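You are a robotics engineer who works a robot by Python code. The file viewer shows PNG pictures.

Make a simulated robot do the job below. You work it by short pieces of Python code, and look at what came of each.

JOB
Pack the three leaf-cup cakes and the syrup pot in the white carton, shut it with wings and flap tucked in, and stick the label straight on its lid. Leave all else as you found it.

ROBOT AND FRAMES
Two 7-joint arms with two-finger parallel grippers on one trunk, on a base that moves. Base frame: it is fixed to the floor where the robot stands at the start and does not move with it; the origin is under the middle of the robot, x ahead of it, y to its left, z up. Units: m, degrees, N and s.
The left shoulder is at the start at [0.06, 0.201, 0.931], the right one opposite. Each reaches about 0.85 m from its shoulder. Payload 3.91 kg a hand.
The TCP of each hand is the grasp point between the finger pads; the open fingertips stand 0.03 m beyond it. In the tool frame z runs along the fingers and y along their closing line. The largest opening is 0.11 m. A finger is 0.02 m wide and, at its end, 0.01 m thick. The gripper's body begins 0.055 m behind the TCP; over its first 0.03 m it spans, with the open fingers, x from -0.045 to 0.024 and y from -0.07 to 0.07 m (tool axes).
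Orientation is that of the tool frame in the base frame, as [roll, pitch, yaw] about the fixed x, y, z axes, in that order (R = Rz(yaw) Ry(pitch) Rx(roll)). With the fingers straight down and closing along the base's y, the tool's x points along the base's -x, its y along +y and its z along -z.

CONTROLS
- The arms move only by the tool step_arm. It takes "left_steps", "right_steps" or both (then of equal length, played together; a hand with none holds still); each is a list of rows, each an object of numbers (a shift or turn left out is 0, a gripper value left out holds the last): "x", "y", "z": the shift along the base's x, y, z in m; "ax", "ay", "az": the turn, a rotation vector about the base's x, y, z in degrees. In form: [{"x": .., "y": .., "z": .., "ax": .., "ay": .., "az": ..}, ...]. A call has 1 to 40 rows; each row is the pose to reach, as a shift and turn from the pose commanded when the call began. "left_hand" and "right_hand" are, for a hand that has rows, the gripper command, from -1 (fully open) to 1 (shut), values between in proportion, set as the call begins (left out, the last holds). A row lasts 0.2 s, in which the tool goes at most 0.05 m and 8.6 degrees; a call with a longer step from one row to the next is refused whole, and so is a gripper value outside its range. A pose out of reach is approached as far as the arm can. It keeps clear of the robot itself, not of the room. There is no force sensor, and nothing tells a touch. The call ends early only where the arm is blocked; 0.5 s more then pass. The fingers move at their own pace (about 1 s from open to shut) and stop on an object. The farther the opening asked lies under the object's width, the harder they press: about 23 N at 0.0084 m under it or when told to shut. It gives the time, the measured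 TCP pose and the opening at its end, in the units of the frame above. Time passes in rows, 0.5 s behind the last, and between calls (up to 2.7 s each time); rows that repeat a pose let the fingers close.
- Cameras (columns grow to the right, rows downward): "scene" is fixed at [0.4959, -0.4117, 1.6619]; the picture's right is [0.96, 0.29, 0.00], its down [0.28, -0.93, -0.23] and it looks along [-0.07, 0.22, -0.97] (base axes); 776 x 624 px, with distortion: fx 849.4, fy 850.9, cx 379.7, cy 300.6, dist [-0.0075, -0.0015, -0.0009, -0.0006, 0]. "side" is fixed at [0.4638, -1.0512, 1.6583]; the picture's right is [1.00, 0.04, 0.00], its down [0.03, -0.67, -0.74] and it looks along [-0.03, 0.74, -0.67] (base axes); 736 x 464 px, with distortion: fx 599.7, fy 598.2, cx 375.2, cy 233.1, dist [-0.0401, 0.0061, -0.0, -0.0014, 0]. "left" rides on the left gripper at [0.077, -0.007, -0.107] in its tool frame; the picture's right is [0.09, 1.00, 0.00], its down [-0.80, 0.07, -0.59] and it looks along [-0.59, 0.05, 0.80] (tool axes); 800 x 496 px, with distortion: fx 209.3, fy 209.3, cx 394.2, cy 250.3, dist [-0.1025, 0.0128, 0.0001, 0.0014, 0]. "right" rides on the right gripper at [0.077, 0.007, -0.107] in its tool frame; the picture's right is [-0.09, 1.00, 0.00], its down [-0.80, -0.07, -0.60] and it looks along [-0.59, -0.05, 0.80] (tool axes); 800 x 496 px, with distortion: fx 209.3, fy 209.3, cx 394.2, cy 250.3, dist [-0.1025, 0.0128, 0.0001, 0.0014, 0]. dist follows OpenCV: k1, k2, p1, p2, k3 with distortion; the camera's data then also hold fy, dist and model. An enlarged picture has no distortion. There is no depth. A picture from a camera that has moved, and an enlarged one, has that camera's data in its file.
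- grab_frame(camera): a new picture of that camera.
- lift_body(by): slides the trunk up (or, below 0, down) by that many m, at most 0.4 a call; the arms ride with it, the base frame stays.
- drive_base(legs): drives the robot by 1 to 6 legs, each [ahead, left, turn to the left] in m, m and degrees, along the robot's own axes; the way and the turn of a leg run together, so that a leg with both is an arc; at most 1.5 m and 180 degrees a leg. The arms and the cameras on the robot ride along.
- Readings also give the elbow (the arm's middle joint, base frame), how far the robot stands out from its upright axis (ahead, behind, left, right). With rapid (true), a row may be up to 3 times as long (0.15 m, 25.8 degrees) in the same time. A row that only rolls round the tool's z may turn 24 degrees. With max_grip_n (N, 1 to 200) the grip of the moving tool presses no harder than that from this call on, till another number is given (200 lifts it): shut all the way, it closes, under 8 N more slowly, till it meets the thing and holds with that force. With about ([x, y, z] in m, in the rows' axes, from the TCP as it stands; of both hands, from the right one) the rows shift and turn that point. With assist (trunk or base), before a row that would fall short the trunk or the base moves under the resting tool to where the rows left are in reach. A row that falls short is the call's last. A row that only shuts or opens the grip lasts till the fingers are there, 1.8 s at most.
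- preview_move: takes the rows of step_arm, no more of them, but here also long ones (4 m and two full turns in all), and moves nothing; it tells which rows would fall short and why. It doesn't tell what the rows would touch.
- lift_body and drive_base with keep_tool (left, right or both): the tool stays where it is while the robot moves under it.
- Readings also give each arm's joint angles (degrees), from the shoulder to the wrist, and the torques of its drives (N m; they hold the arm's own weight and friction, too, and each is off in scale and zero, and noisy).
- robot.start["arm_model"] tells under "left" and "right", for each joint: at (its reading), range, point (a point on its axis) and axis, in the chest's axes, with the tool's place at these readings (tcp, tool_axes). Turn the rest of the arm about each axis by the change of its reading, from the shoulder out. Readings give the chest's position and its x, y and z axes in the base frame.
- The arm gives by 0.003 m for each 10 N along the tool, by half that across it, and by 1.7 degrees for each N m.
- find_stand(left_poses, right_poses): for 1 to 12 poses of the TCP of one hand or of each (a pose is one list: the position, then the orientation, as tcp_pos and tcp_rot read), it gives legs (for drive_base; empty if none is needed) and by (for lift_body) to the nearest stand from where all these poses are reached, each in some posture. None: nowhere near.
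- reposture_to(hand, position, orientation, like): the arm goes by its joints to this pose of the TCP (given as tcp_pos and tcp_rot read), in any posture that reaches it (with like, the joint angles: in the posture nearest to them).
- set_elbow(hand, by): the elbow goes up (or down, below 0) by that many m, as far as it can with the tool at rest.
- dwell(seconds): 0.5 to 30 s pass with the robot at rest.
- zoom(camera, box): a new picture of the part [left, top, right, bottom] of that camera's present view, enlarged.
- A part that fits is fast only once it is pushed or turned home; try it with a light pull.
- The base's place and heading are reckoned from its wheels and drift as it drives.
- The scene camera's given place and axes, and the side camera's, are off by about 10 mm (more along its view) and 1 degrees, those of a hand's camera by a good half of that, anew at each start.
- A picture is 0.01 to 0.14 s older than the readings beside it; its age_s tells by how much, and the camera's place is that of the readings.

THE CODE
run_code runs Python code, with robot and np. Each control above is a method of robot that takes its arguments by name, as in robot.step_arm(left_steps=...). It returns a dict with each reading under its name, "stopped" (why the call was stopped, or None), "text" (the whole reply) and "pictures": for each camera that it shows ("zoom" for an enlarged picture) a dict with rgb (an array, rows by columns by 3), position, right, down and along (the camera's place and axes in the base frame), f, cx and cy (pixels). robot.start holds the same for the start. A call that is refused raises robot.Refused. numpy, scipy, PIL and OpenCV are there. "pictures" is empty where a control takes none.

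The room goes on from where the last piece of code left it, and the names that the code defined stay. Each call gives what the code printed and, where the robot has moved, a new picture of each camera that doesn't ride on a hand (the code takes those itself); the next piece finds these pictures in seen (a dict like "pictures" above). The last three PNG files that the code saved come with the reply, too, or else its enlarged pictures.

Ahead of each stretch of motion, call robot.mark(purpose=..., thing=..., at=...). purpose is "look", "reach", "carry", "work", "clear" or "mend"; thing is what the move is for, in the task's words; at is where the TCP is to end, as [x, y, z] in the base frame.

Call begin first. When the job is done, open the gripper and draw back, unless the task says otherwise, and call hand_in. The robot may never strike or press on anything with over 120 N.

Request:
begin()

```text
The code runs in /workdir/runs/start0.
time_s: 0.0
left_tcp_pos: [0.4408, -0.0604, 1.0442]
left_tcp_rot: [179.9, 0.0, 180.0]
left_grip_width: 0.1101
left_joint angles: [-45.3, 38.9, -4.5, 61.0, -12.1, 93.6, 42.1]
left_joint torques: [-3.93, -12.36, 0.84, -6.33, 0.06, 0.14, 0.14]
left_elbow: [0.2099, 0.1485, 1.2302]
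right_tcp_pos: [0.3067, -0.4124, 0.9753]
right_tcp_rot: [179.9, -0.2, -180.0]
right_grip_width: 0.1103
right_joint angles: [18.9, -6.9, -4.7, 102.2, -19.4, 77.0, -20.6]
right_joint torques: [-1.32, -6.03, 1.79, -6.15, -0.01, 0.04, -0.03]
right_elbow: [0.0224, -0.3029, 1.2518]
trunk travel left (down, up): [-0.375, 0.215]
robot x, y, heading: [-0.0003, 0.0008, 0.0]
stands out: [0.495, 0.287, 0.298, 0.482]
chest position: [-0.0005, -0.0009, 0.9306]
chest axes: [[1.0, 0.0, -0.0013], [0.0, 1.0, 0.0011], [0.0013, -0.0011, 1.0]]
at 0 s; pictures: scene, side
```

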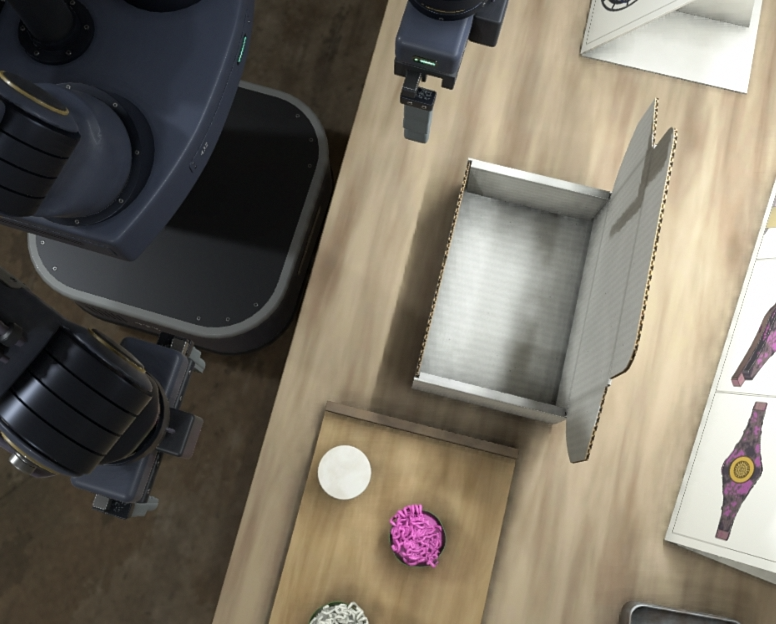

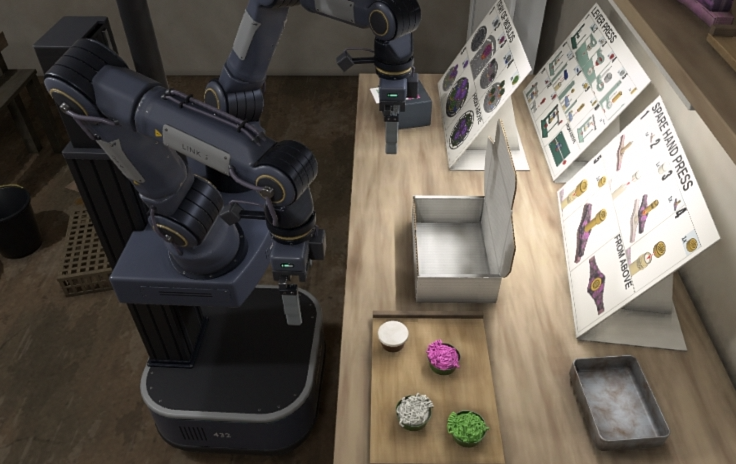

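```python
from PIL import Image
import cv2, json
print(robot.start.keys())
print({k:(v if k!='pictures' else None) for k,v in robot.start.items() if k not in('text',)})
def save(p,name,scale=1):
    im=Image.fromarray(p['rgb'])
    if scale!=1: im=im.resize((int(im.width*scale),int(im.height*scale)),Image.LANCZOS)
    im.save(name)
for k,p in robot.start['pictures'].items():
    print(k,{a:b for a,b in p.items() if a!='rgb'})
L=robot.grab_frame(camera='left'); R=robot.grab_frame(camera='right')
print(L['text'])
save(L['pictures']['left'],'l.png',1.5); save(R['pictures']['right'],'r.png',1.5)
z=robot.zoom(camera='side',box=[340,40,560,200]); save(z['pictures']['zoom'],'z.png')
print({a:b for a,b in z['pictures']['zoom'].items() if a!='rgb'}, z['pictures']['zoom']['rgb'].shape)
```

```text
dict_keys(['stopped', 'text', 'time_s', 'left_tcp_pos', 'left_tcp_rot', 'left_grip_width', 'left_joint angles', 'left_joint torques', 'left_elbow', 'right_tcp_pos', 'right_tcp_rot', 'right_grip_width', 'right_joint angles', 'right_joint torques', 'right_elbow', 'trunk travel left (down, up)', 'robot x, y, heading', 'stands out', 'chest position', 'chest axes', 'pictures', 'arm_model'])
{'stopped': None, 'time_s': 0.0, 'left_tcp_pos': [0.4408, -0.0604, 1.0442], 'left_tcp_rot': [179.9, 0.0, 180.0], 'left_grip_width': 0.1101, 'left_joint angles': [-45.3, 38.9, -4.5, 61.0, -12.1, 93.6, 42.1], 'left_joint torques': [-3.93, -12.36, 0.84, -6.33, 0.06, 0.14, 0.14], 'left_elbow': [0.2099, 0.1485, 1.2302], 'right_tcp_pos': [0.3067, -0.4124, 0.9753], 'right_tcp_rot': [179.9, -0.2, -180.0], 'right_grip_width': 0.1103, 'right_joint angles': [18.9, -6.9, -4.7, 102.2, -19.4, 77.0, -20.6], 'right_joint torques': [-1.32, -6.03, 1.79, -6.15, -0.01, 0.04, -0.03], 'right_elbow': [0.0224, -0.3029, 1.2518],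 'trunk travel left (down, up)': [-0.375, 0.215], 'robot x, y, heading': [-0.0003, 0.0008, 0.0], 'stands out': [0.495, 0.287, 0.298, 0.482], 'chest position': [-0.0005, -0.0009, 0.9306], 'chest axes': [[1.0, 0.0, -0.0013], [0.0, 1.0, 0.0011], [0.0013, -0.0011, 1.0]], 'pictures': None, 'arm_model': {'left': {'at': [-45.3, 38.87, -4.54, 60.97, -12.09, 93.65, 42.08], 'range': [[-129.0, 129.0], [-84.0, 118.0], [-147.0, 147.0], [2.0, 152.0], [-164.0, 164.0], [-115.0, 115.0], [-172.0, 172.0]], 'point': [[0.059, 0.147, -0.151], [0.0588, 0.2024, 0.0001], [0.1034, 0.1871, 0.0898], [0.2076, 0.1513, 0.2992], [0.2815, 0.0845, 0.3058], [0.4387, -0.0573, 0.3197], [0.4388, -0.0574, 0.2497]], 'axis': [[-0.0012, 0.3439, 0.939], [0.7112, 0.6605, -0.241], [-0.4403, 0.1512, -0.8851], [0.6655, 0.7166, -0.2086], [-0.7407, 0.6687, -0.0657], [0.6701, 0.7423, 0.0003], [-0.0018, 0.0012, 1.0]], 'slides': [False, False, False, False, False, False, False], 'tcp': [0.4391, -0.0576, 0.1147], 'tool_axes': [[-1.0, 0.0, -0.0018], [0.0, 1.0, -0.0012], [0.0018, -0.0012, -1.0]]}, 'right': {'at': [18.95, -6.86, -4.73, 102.18, -19.38, 77.04, -20.57], 'range': [[-129.0, 129.0], [-84.0, 118.0], [-147.0, 147.0], [2.0, 152.0], [-164.0, 164.0], [-115.0, 115.0], [-172.0, 172.0]], 'point': [[0.059, -0.1454, -0.1507], [0.0588, -0.2004, 0.0005], [0.0472, -0.2311, 0.0964], [0.0202, -0.3028, 0.3203], [0.1113, -0.3371, 0.2981], [0.305, -0.4097, 0.2509], [0.3051, -0.4098, 0.1809]], 'axis': [[0.0012, 0.3419, -0.9397], [0.3243, 0.8888, 0.3238], [-0.1142, -0.303, 0.9461], [0.4006, 0.8575, 0.323], [0.9128, -0.3426, -0.2225], [0.3513, 0.9363, -0.0005], [0.0016, -0.0012, -1.0]], 'slides': [False, False, False, False, False, False, False], 'tcp': [0.3053, -0.41, 0.0459], 'tool_axes': [[-1.0, -0.0001, -0.0016], [-0.0001, 1.0, -0.0012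], [0.0016, -0.0012, -1.0]]}}}
scene {'position': array([ 0.4959, -0.4117,  1.6619]), 'right': array([0.9568, 0.2907, 0.    ]), 'down': array([ 0.2832, -0.9321, -0.226 ]), 'along': array([-0.0657,  0.2162, -0.9741]), 'f': 849.4, 'cx': 379.7, 'cy': 300.6, 'fy': 850.9, 'dist': array([-0.0075, -0.0015, -0.0009, -0.0006,  0.    ]), 'model': 'radial', 'age_s': 0.105}
right {'position': array([ 0.2319, -0.4045,  1.0823]), 'right': array([0.0881, 0.9961, 0.0014]), 'down': array([ 0.802 , -0.0718,  0.593 ]), 'along': array([ 0.5909, -0.051 , -0.8051]), 'f': 209.3, 'cx': 394.2, 'cy': 250.3, 'fy': 209.3, 'dist': array([-1.025e-01,  1.280e-02,  1.000e-04,  1.400e-03,  0.000e+00]), 'model': 'radial', 'age_s': 0.084}
left {'position': array([ 0.3628, -0.0673,  1.1515]), 'right': array([-8.790e-02,  9.961e-01,  8.000e-04]), 'down': array([0.8015, 0.0703, 0.5938]), 'along': array([ 0.5915,  0.0529, -0.8045]), 'f': 209.3, 'cx': 394.2, 'cy': 250.3, 'fy': 209.3, 'dist': array([-1.025e-01,  1.280e-02,  1.000e-04,  1.400e-03,  0.000e+00]), 'model': 'radial', 'age_s': 0.086}
side {'position': array([ 0.4638, -1.0512,  1.6583]), 'right': array([0.9991, 0.0422, 0.    ]), 'down': array([ 0.0282, -0.6683, -0.7433]), 'along': array([-0.0314,  0.7427, -0.6689]), 'f': 599.7, 'cx': 375.2, 'cy': 233.1, 'fy': 598.2, 'dist': array([-0.0401,  0.0061, -0.    , -0.0014,  0.    ]), 'model': 'radial', 'age_s': 0.077}
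taken
{'position': array([ 0.4638, -1.0512,  1.6583]), 'right': array([0.9991, 0.0422, 0.    ]), 'down': array([ 0.0282, -0.6683, -0.7433]), 'along': array([-0.0314,  0.7427, -0.6689]), 'f': 1705.1, 'cx': 152.8, 'cy': 555.0, 'age_s': 0.077} (461, 736, 3)
at 0 s; pictures: l.png, r.png, z.png
```

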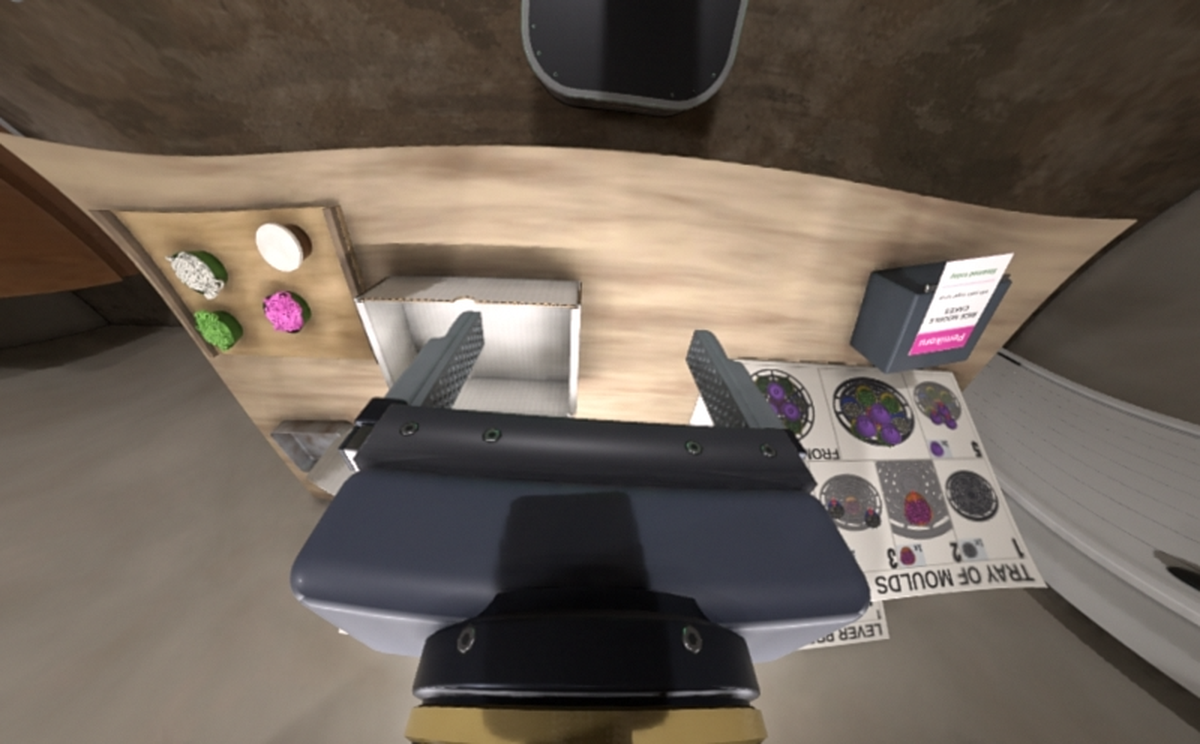

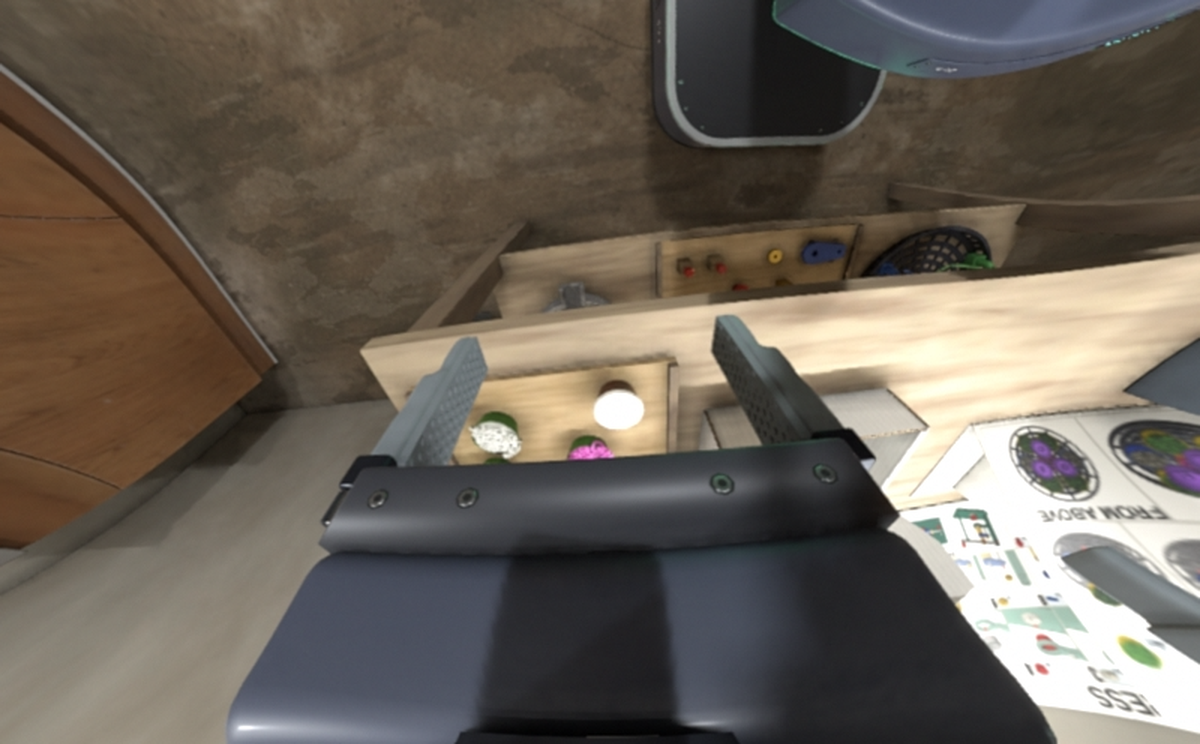

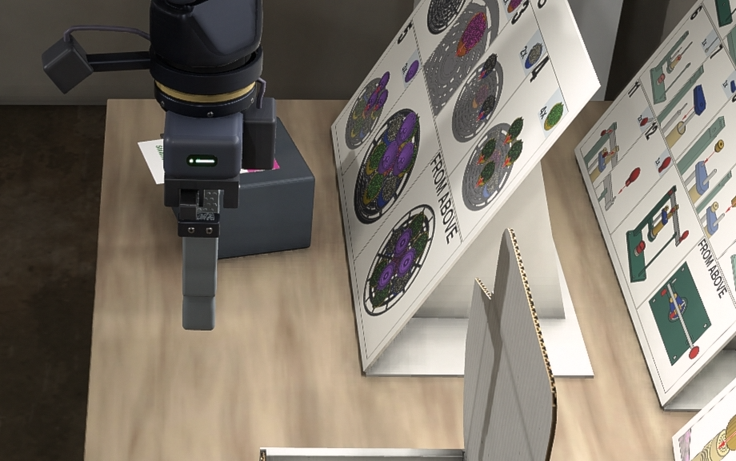

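```python
Z={}
def zoom(cam,box,name):
    z=robot.zoom(camera=cam,box=box)['pictures']['zoom']; save(z,name); Z[name]=z
    return z
zoom('scene',[400,80,720,480],'a.png')
zoom('side',[390,105,550,315],'b.png')
zoom('left',[220,160,400,300],'c.png')
for k in 'abc': print(Z[k+'.png']['rgb'].shape)
```

```text
(628, 776, 3)
(461, 736, 3)
(499, 800, 3)
at 0 s; pictures: a.png, b.png, c.png
```

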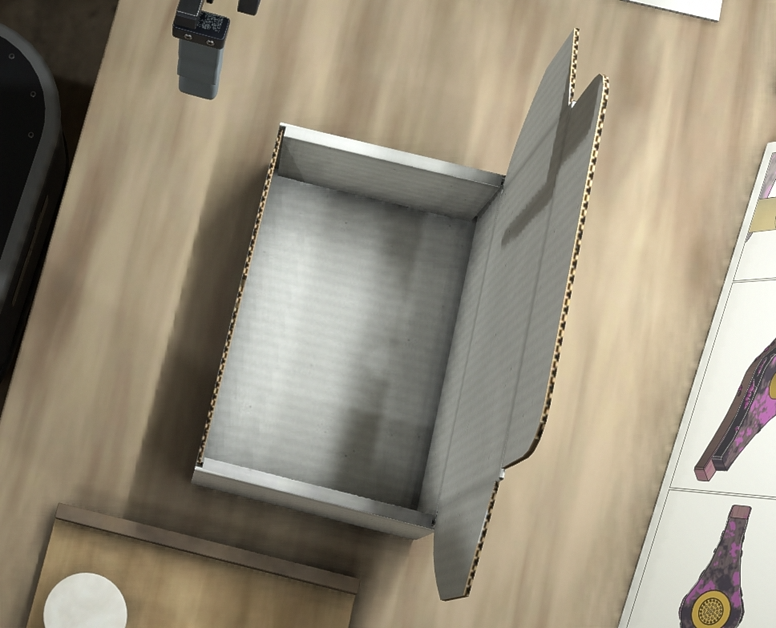

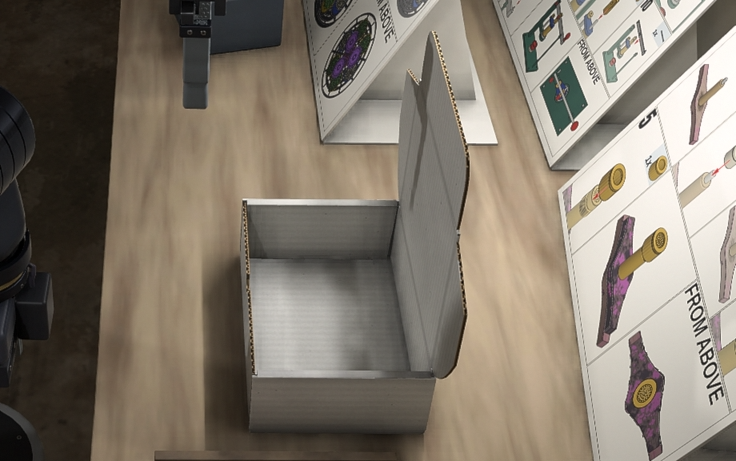

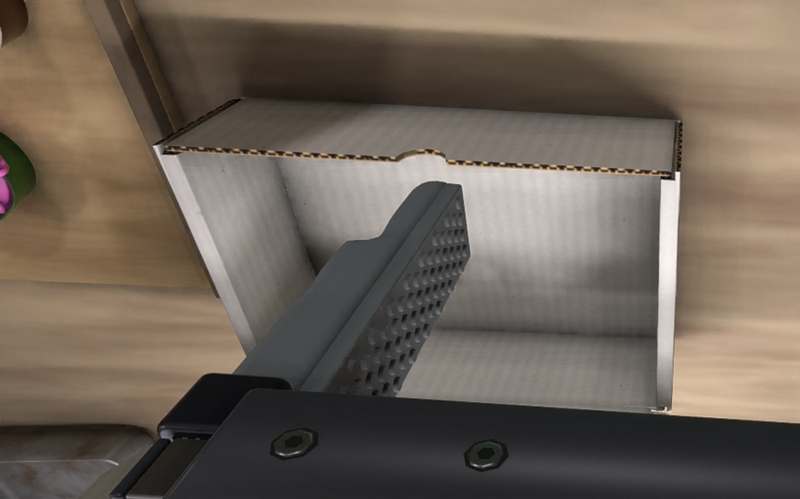

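```python
zoom('scene',[570,85,720,225],'a.png')
zoom('scene',[520,335,680,475],'b.png')
zoom('side',[460,110,550,290],'c.png')
```

```text
at 0 s; pictures: a.png, b.png, c.png
```

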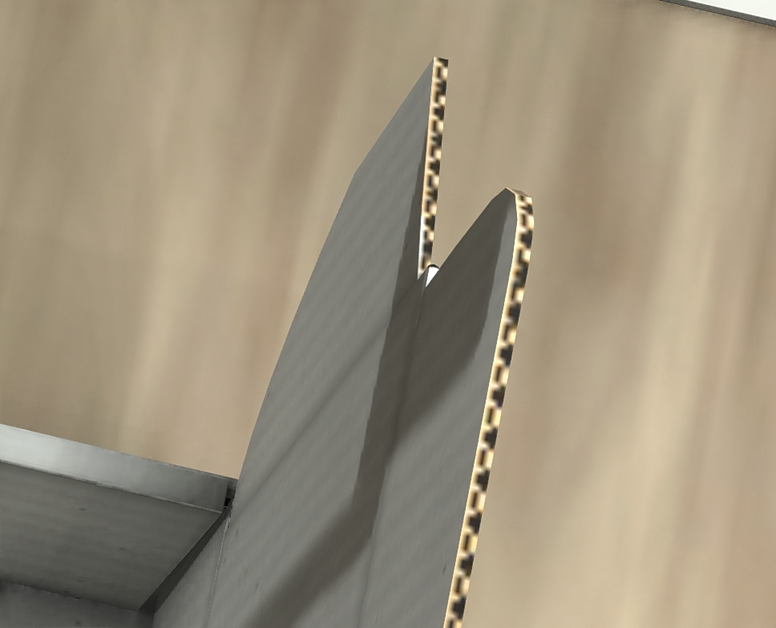

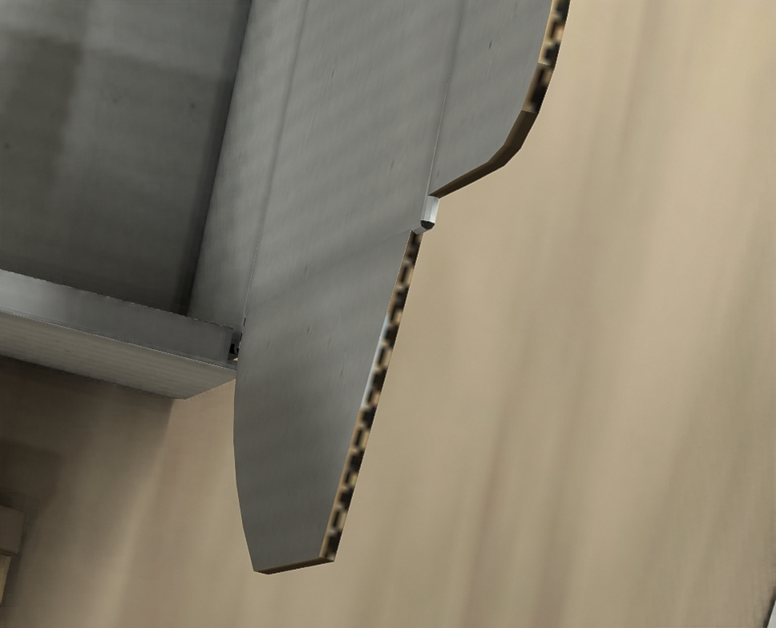

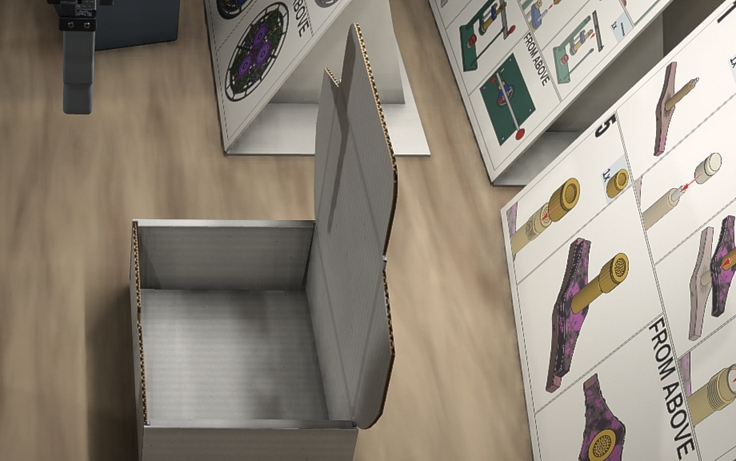

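```python
zoom('side',[360,305,520,464],'d.png')
zoom('scene',[280,420,500,624],'e.png')
zoom('left',[555,150,700,265],'f.png')
```

```text
at 0 s; pictures: d.png, e.png, f.png
```

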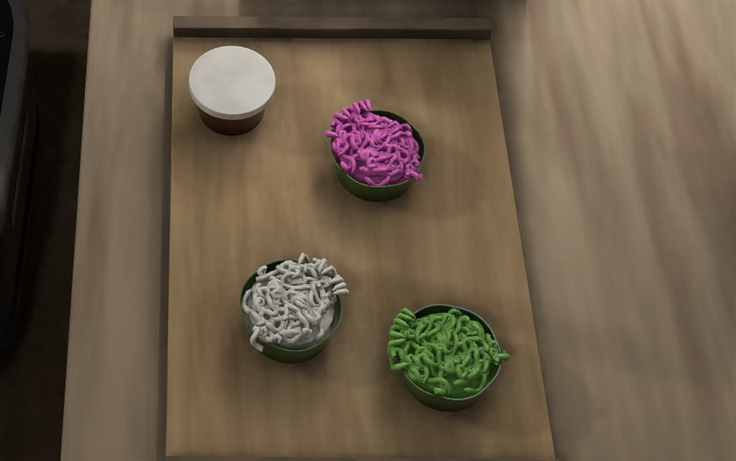

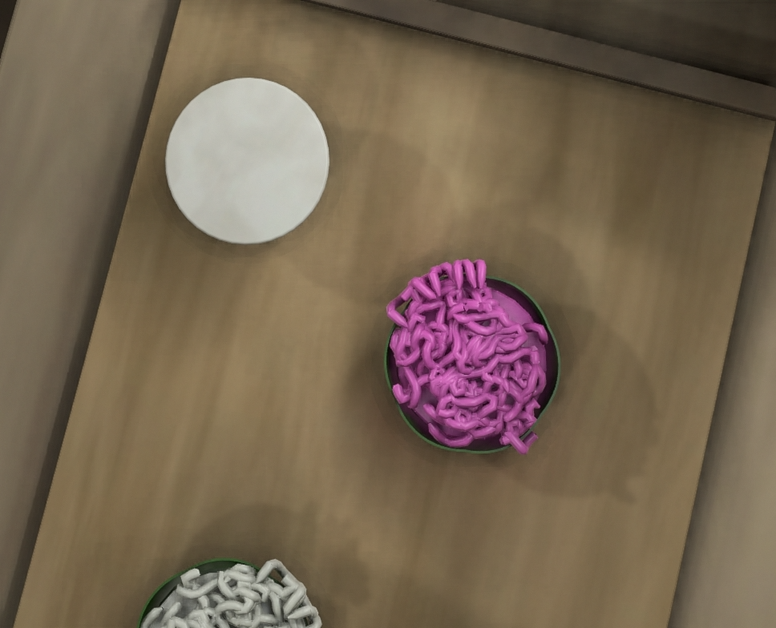

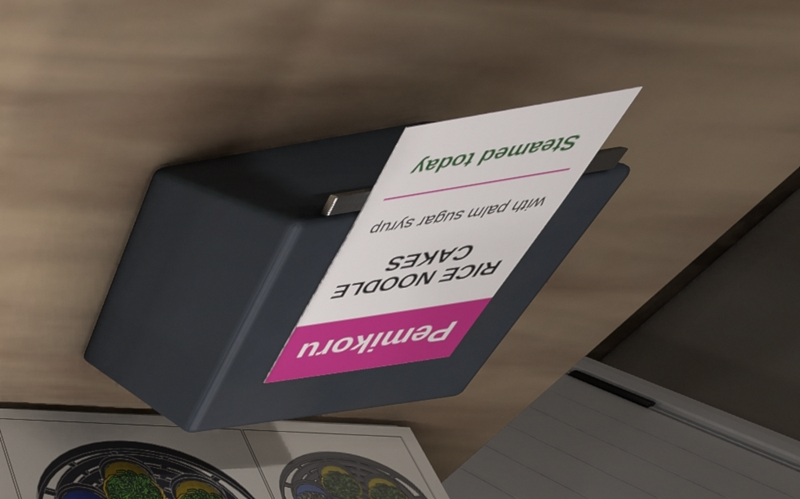

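```python
from scipy.spatial.transform import Rotation as Rot
from scipy.optimize import least_squares
np.set_printoptions(precision=4,suppress=True,linewidth=160)
def camK(p):
    return np.array([[p['f'],0,p['cx']],[0,p.get('fy',p['f']),p['cy']],[0,0,1.]]), np.array(p.get('dist',np.zeros(5)),float)
def camR(p):
    M=np.array([p['right'],p['down'],p['along']],float)
    U,_,Vt=np.linalg.svd(M); return U@Vt
def ray(p,uv):
    K,d=camK(p)
    n=cv2.undistortPointsIter(np.array([[uv]],float),K,d,None,None,(cv2.TERM_CRITERIA_COUNT|cv2.TERM_CRITERIA_EPS,100,1e-9))[0,0]
    v=camR(p).T@np.array([n[0],n[1],1.]); return np.array(p['position'],float), v/np.linalg.norm(v)
def proj(p,X):
    K,d=camK(p); X=np.atleast_2d(X).astype(float)
    c=(X-p['position'])@camR(p).T
    return cv2.projectPoints(c,np.zeros(3),np.zeros(3),K,d)[0][:,0]
def onz(p,uv,z):
    o,v=ray(p,uv); return o+v*(z-o[2])/v[2]
def tri(*obs):
    A=np.zeros((3,3));b=np.zeros(3);rs=[]
    for p,uv in obs:
        o,v=ray(p,uv);M=np.eye(3)-np.outer(v,v);A+=M;b+=M@o;rs.append((o,M))
    X=np.linalg.solve(A,b); return X,np.array([np.linalg.norm(M@(X-o)) for o,M in rs])
S0=robot.start['pictures']
zs=zoom('scene',[400,80,720,480],'a0.png'); zd=zoom('side',[390,105,550,315],'b0.png'); zl=zoom('left',[220,160,400,300],'c0.png')
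# rim corners
print('near-left top',tri((zs,(281,124)),(zd,(243,200)),(zl,(680,178))))
print('near-right top',tri((zs,(193,469)),(zd,(251,378)),(zl,(154,146))))
print('far-left top',tri((zs,(504,176)),(zd,(398,201)),(zl,(671,410))))
print('far-right top',tri((zs,(433,526)),(zd,(436,378))))
print('near-right bottom',tri((zs,(193,484)),(zd,(250,431)),(zl,(238,98))))
print('far-right bottom',tri((zs,(415,539)),(zd,(425,433))))
print('near-left floor',tri((zs,(273,176)),(zd,(249,259))))
print('far-left floor',tri((zs,(474,221)),(zd,(391,259))))
print('left wing top corner',tri((zs,(575,29)),(zd,(408,70))))
print('left notch',tri((zs,(571,103)),(zd,(419,86))))
print('right notch',tri((zs,(502,473)),(zd,(459,236))))
print('right wing top corner',tri((zs,(468,597)),(zd,(466,315))))
print('right wing bottom corner',tri((zs,(441,600)),(zd,(452,372))))
```

```text
near-left top (array([ 0.4918, -0.0686,  0.8754]), array([0.0081, 0.0106, 0.0044]))
near-right top (array([ 0.4993, -0.2966,  0.8693]), array([0.0056, 0.0086, 0.0035]))
far-left top (array([ 0.6379, -0.0618,  0.8713]), array([0.0095, 0.014 , 0.005 ]))
far-right top (array([ 0.6497, -0.2913,  0.8736]), array([0.0108, 0.0108]))
near-right bottom (array([ 0.5011, -0.2965,  0.803 ]), array([0.0049, 0.009 , 0.0045]))
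far-right bottom (array([ 0.6513, -0.2922,  0.8063]), array([0.0092, 0.0092]))
near-left floor (array([ 0.4996, -0.0913,  0.827 ]), array([0.0099, 0.0099]))
far-left floor (array([ 0.6369, -0.0801,  0.8207]), array([0.0114, 0.0114]))
left wing top corner (array([ 0.6346, -0.0328,  1.0066]), array([0.0115, 0.0115]))
left notch (array([ 0.6379, -0.0829,  1.0225]), array([0.0108, 0.0108]))
right notch (array([ 0.6493, -0.2783,  1.0158]), array([0.0102, 0.0102]))
right wing top corner (array([ 0.6521, -0.338 ,  0.9895]), array([0.009, 0.009]))
right wing bottom corner (array([ 0.6515, -0.337 ,  0.9278]), array([0.0086, 0.0086]))
at 0 s; pictures: a0.png, b0.png, c0.png
```

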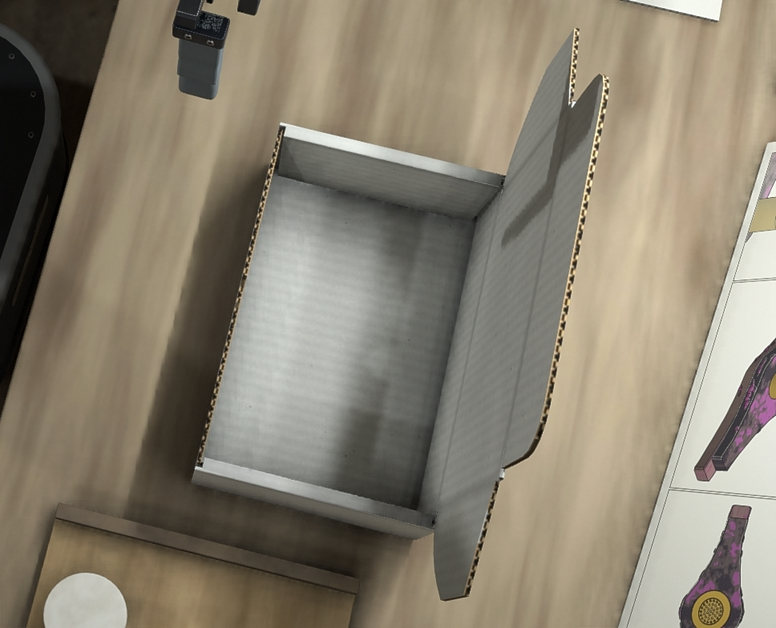

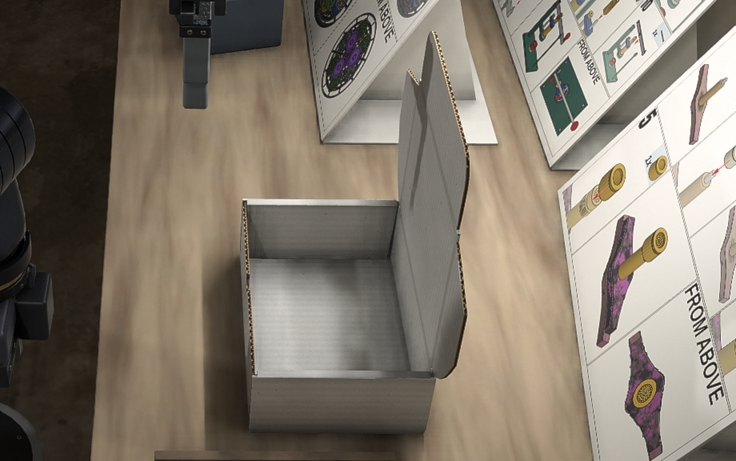

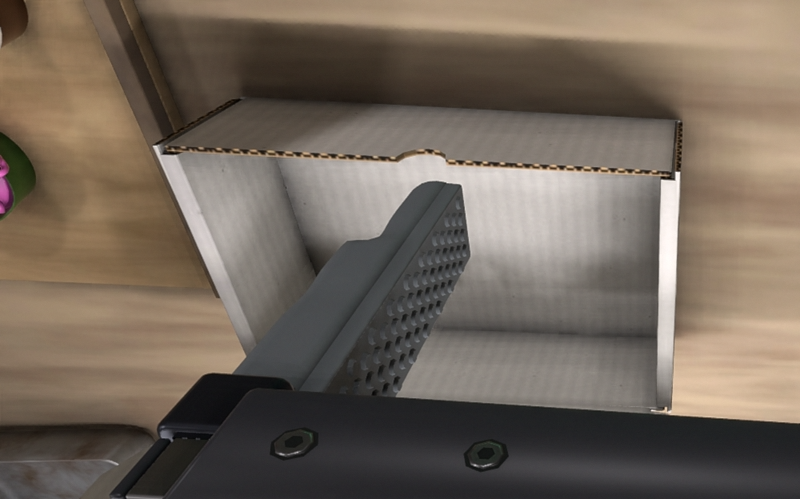

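```python
def T_of(pos,rot):
    T=np.eye(4);T[:3,:3]=Rot.from_euler('xyz',rot,degrees=True).as_matrix();T[:3,3]=pos;return T
st=robot.start
TL0=T_of(st['left_tcp_pos'],st['left_tcp_rot']);TR0=T_of(st['right_tcp_pos'],st['right_tcp_rot'])
def tips(T,w):
    P=[]
    for s in(-1,1):
        for x in(-.01,.01):
            for y in(w/2,w/2+.01):
                P.append((T@np.array([x,s*y,.03,1]))[:3])
    return np.array(P)
def overlay(p,P,name,col=(255,0,0),r=3,lines=None):
    im=p['rgb'].copy()
    uv=proj(p,P)
    for i,(u,v) in enumerate(uv):
        if abs(u)<5000 and abs(v)<5000: cv2.circle(im,(int(round(u)),int(round(v))),r,col,1,cv2.LINE_AA)
    if lines:
        for a,b in lines: cv2.line(im,tuple(int(round(t)) for t in uv[a]),tuple(int(round(t)) for t in uv[b]),col,1,cv2.LINE_AA)
    Image.fromarray(im).save(name)
z1=zoom('scene',[360,45,490,150],'t.png'); overlay(z1,tips(TL0,.11),'a.png')
z2=zoom('side',[335,85,457,162],'t.png'); overlay(z2,tips(TL0,.11),'b.png')
z3=zoom('side',[235,260,357,337],'t.png'); overlay(z3,tips(TR0,.11),'c.png')
import os; os.remove('t.png')
print(proj(z1,tips(TL0,.11)),proj(z2,tips(TL0,.11)),proj(z3,tips(TR0,.11)))
```

```text
[[ 429.6138  488.5102]
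 [ 409.4116  553.2053]
 [ 290.3991  449.4251]
 [ 269.8066  513.8781]
 [ 643.9116 -197.7515]
 [ 662.7004 -257.9202]
 [ 508.8511 -234.3137]
 [ 528.0054 -294.2652]] [[327.5389 419.3882]
 [326.7524 437.5971]
 [264.4314 417.8658]
 [263.2273 436.0544]
 [335.5529 233.8458]
 [336.2281 218.2133]
 [276.7004 232.5225]
 [277.7341 216.9061]] [[362.5719 368.4469]
 [357.0209 399.0538]
 [285.1093 365.7135]
 [278.9296 396.2786]
 [418.1818  61.8242]
 [422.7893  36.4192]
 [347.0216  59.4929]
 [352.1516  34.1199]]
at 0 s; pictures: a.png, b.png, c.png
```

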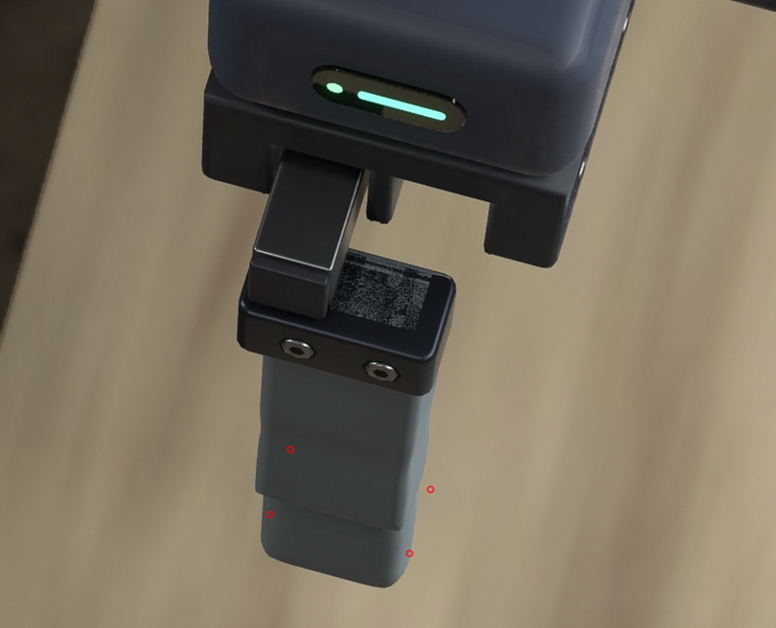

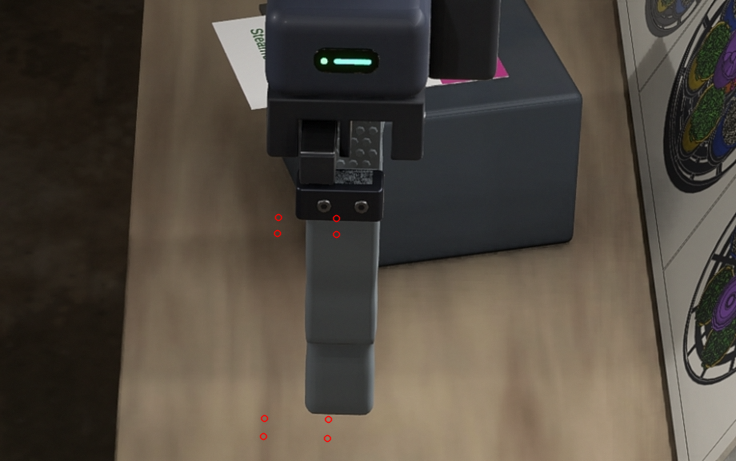

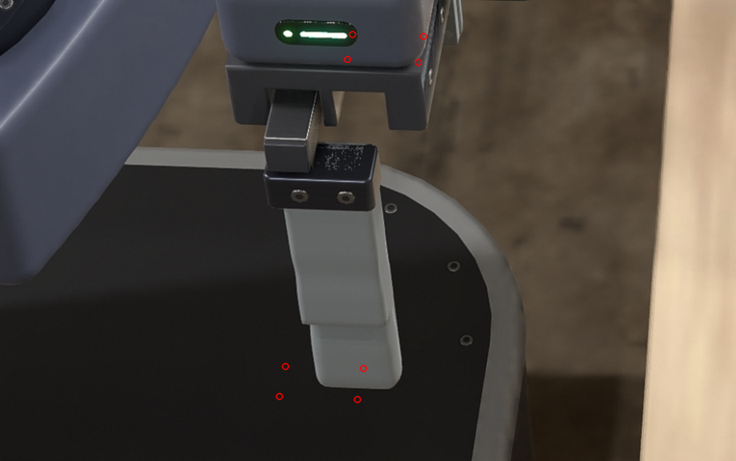

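```python
C={}
C['s_tipL']=z1;C['d_tipL']=z2;C['d_tipR']=z3
C['s1']=zoom('scene',[450,135,630,280],'a.png')
C['s2']=zoom('scene',[400,340,600,500],'b.png')
C['d1']=zoom('side',[400,185,520,310],'c.png')
```

```text
at 0 s; pictures: a.png, b.png, c.png
```

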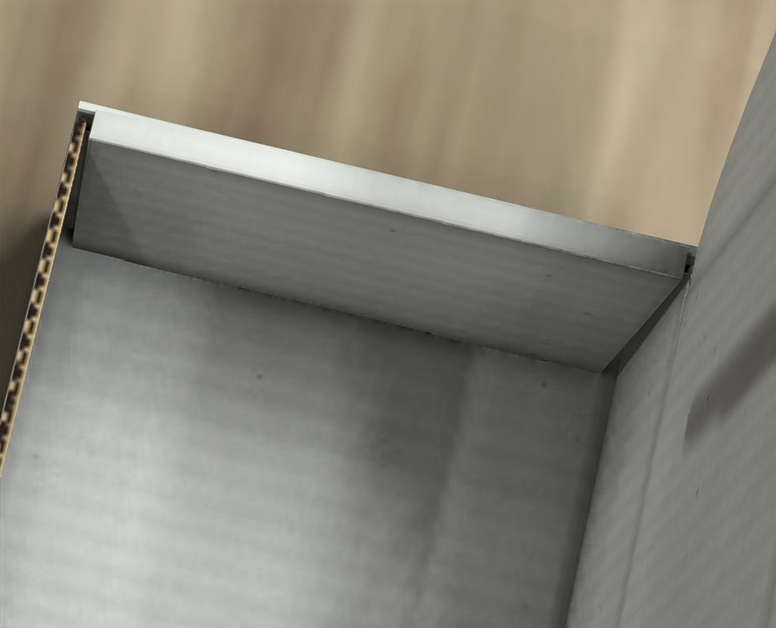

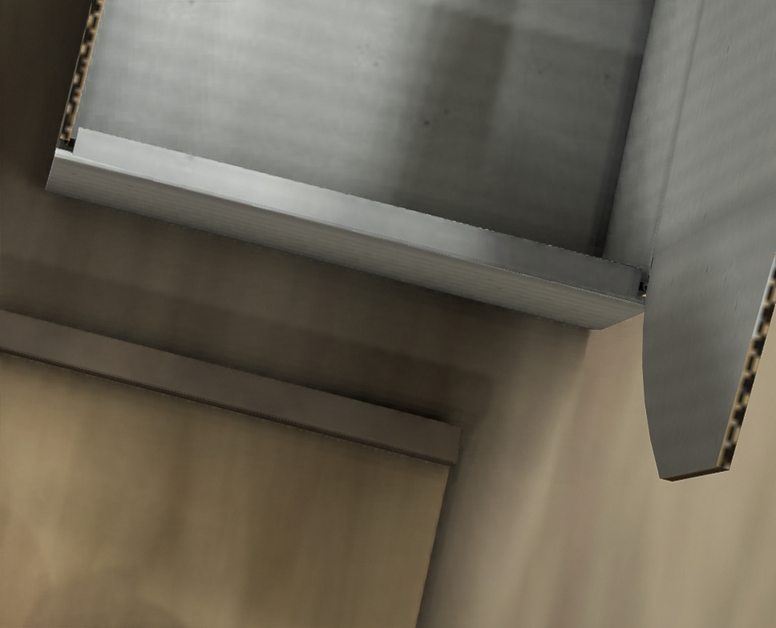

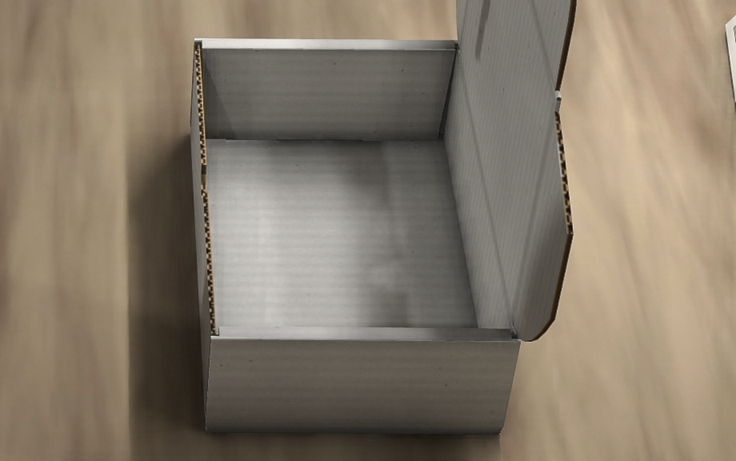

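```python
C['l1']=zoom('left',[50,120,260,250],'a.png')
C['r1']=zoom('right',[300,200,500,320],'b.png')
C['r2']=zoom('right',[520,230,700,345],'c.png')
```

```text
at 0 s; pictures: a.png, b.png, c.png
```

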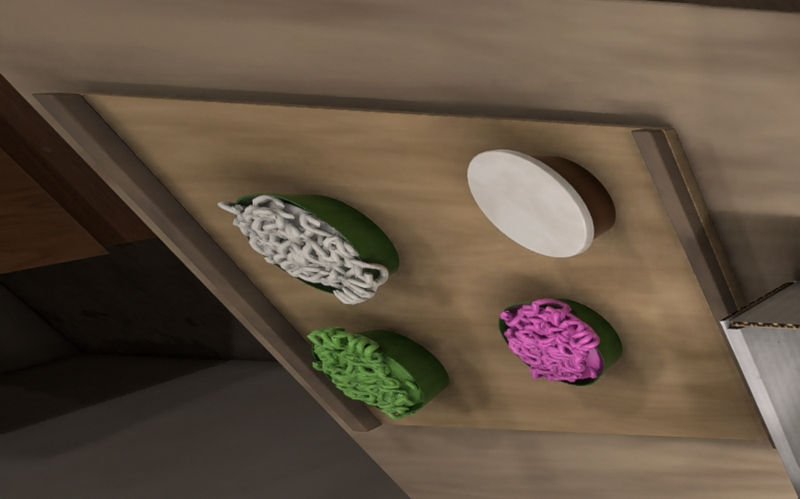

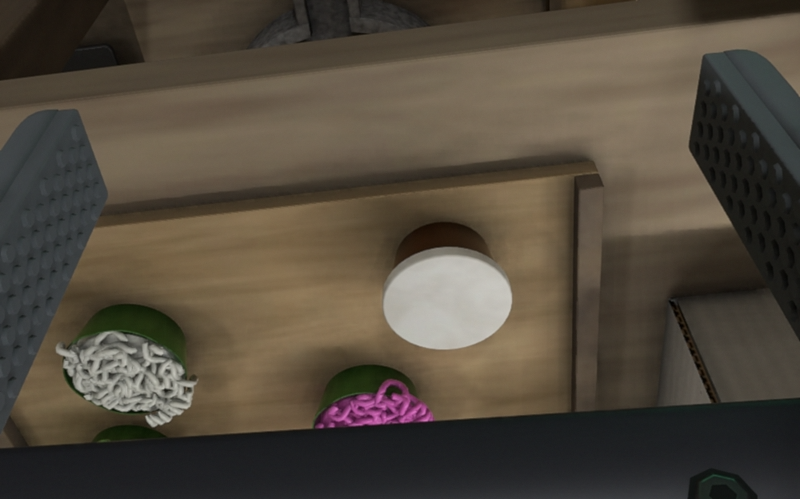

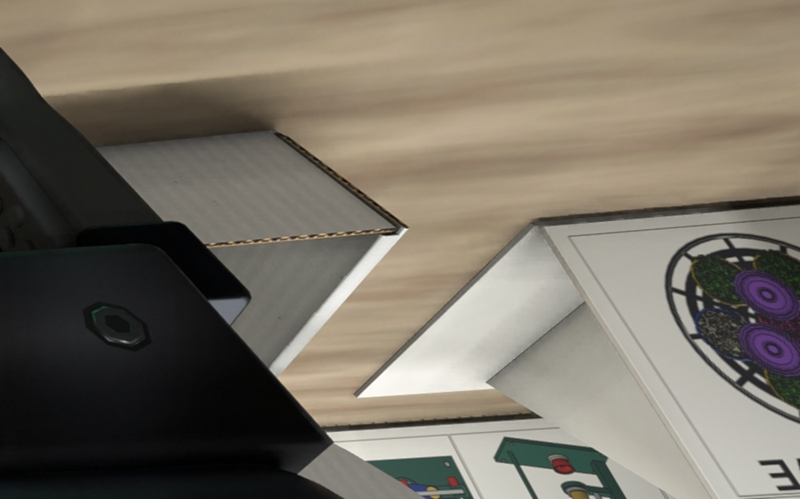

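```python
C['s3']=zoom('scene',[570,0,770,130],'a.png')
C['s4']=zoom('scene',[290,385,420,510],'b.png')
C['d2']=zoom('side',[430,120,560,200],'c.png')
```

```text
at 0 s; pictures: a.png, b.png, c.png
```

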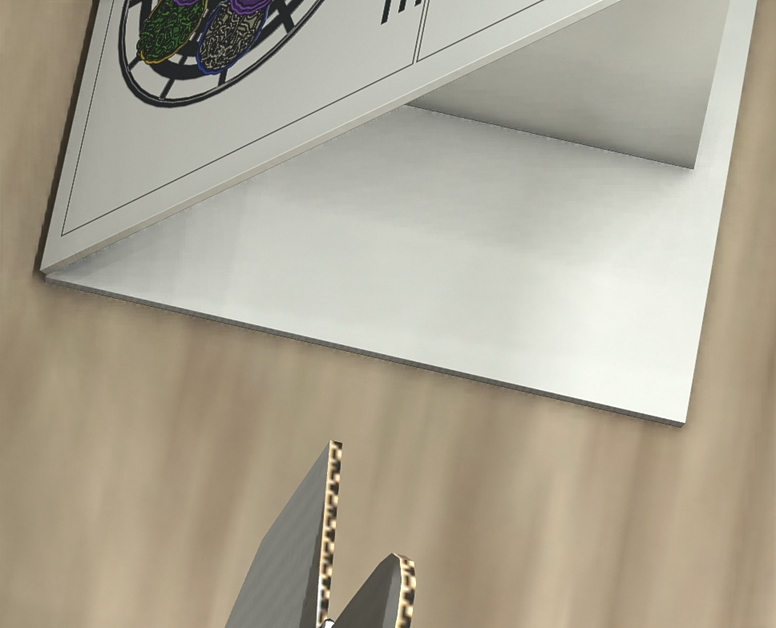

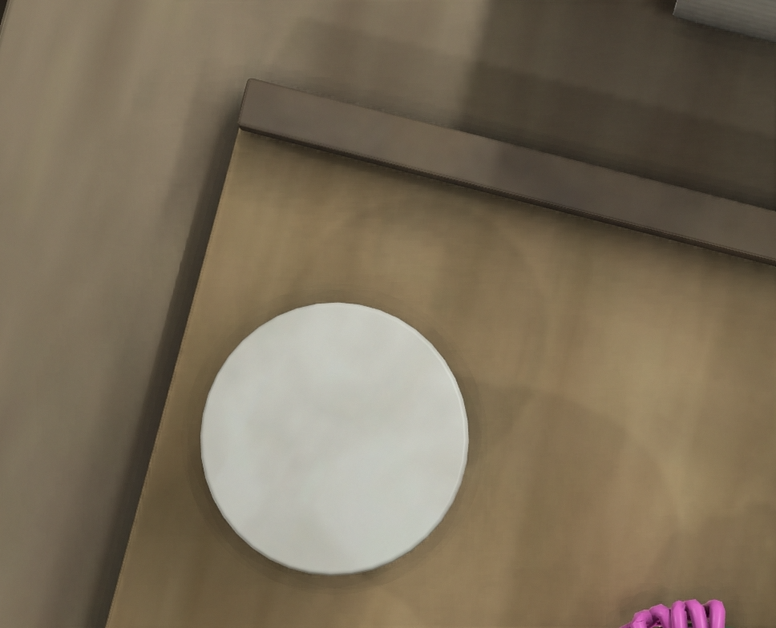

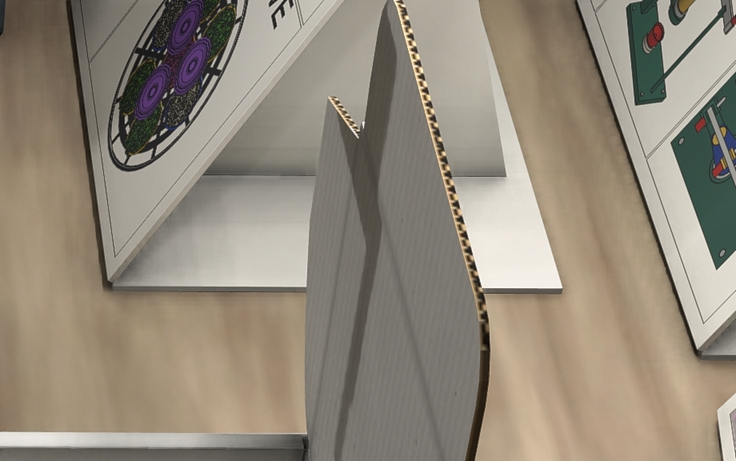

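```python
C['l2']=zoom('left',[440,190,600,300],'a.png')
C['d3']=zoom('side',[362,305,492,385],'b.png')
C['r3']=zoom('right',[420,20,610,130],'c.png')
```

```text
at 0 s; pictures: a.png, b.png, c.png
```

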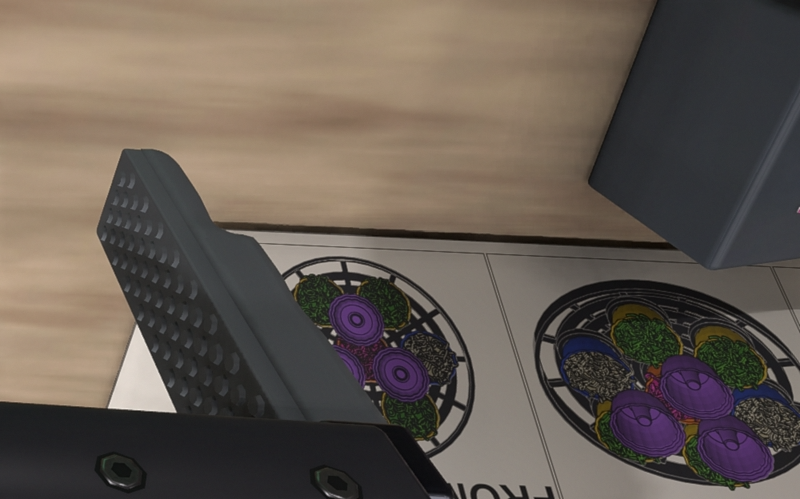

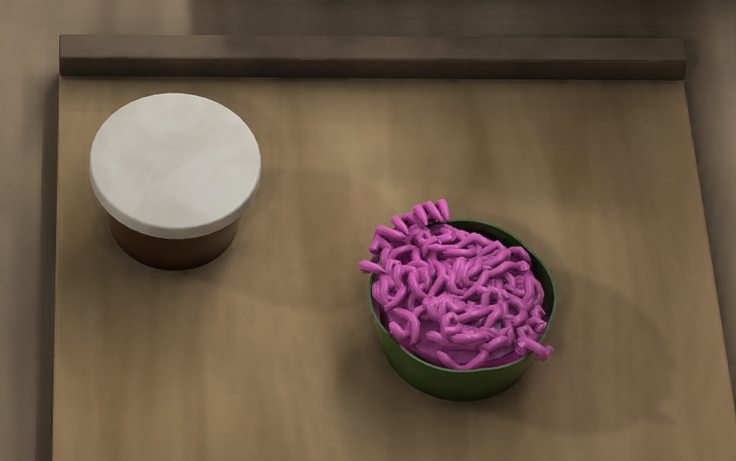

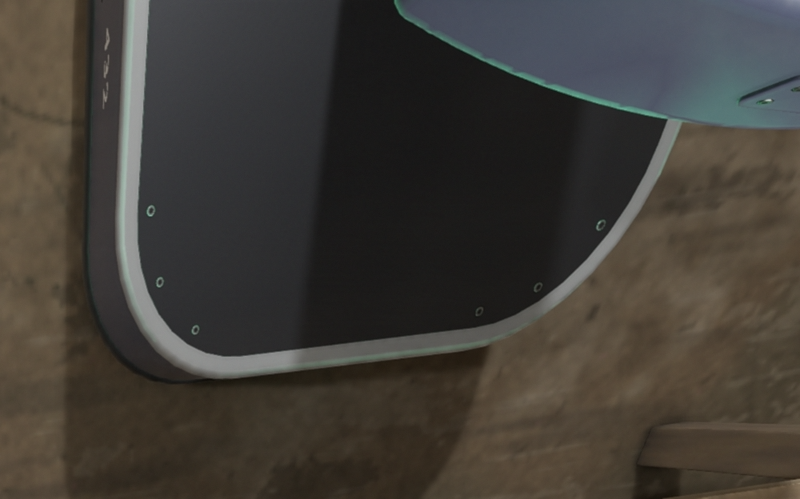

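```python
C['l3']=zoom('left',[335,0,510,100],'a.png')
C['s5']=zoom('scene',[110,70,340,360],'b.png')
C['d4']=zoom('side',[130,275,340,440],'c.png')
```

```text
at 0 s; pictures: a.png, b.png, c.png
```

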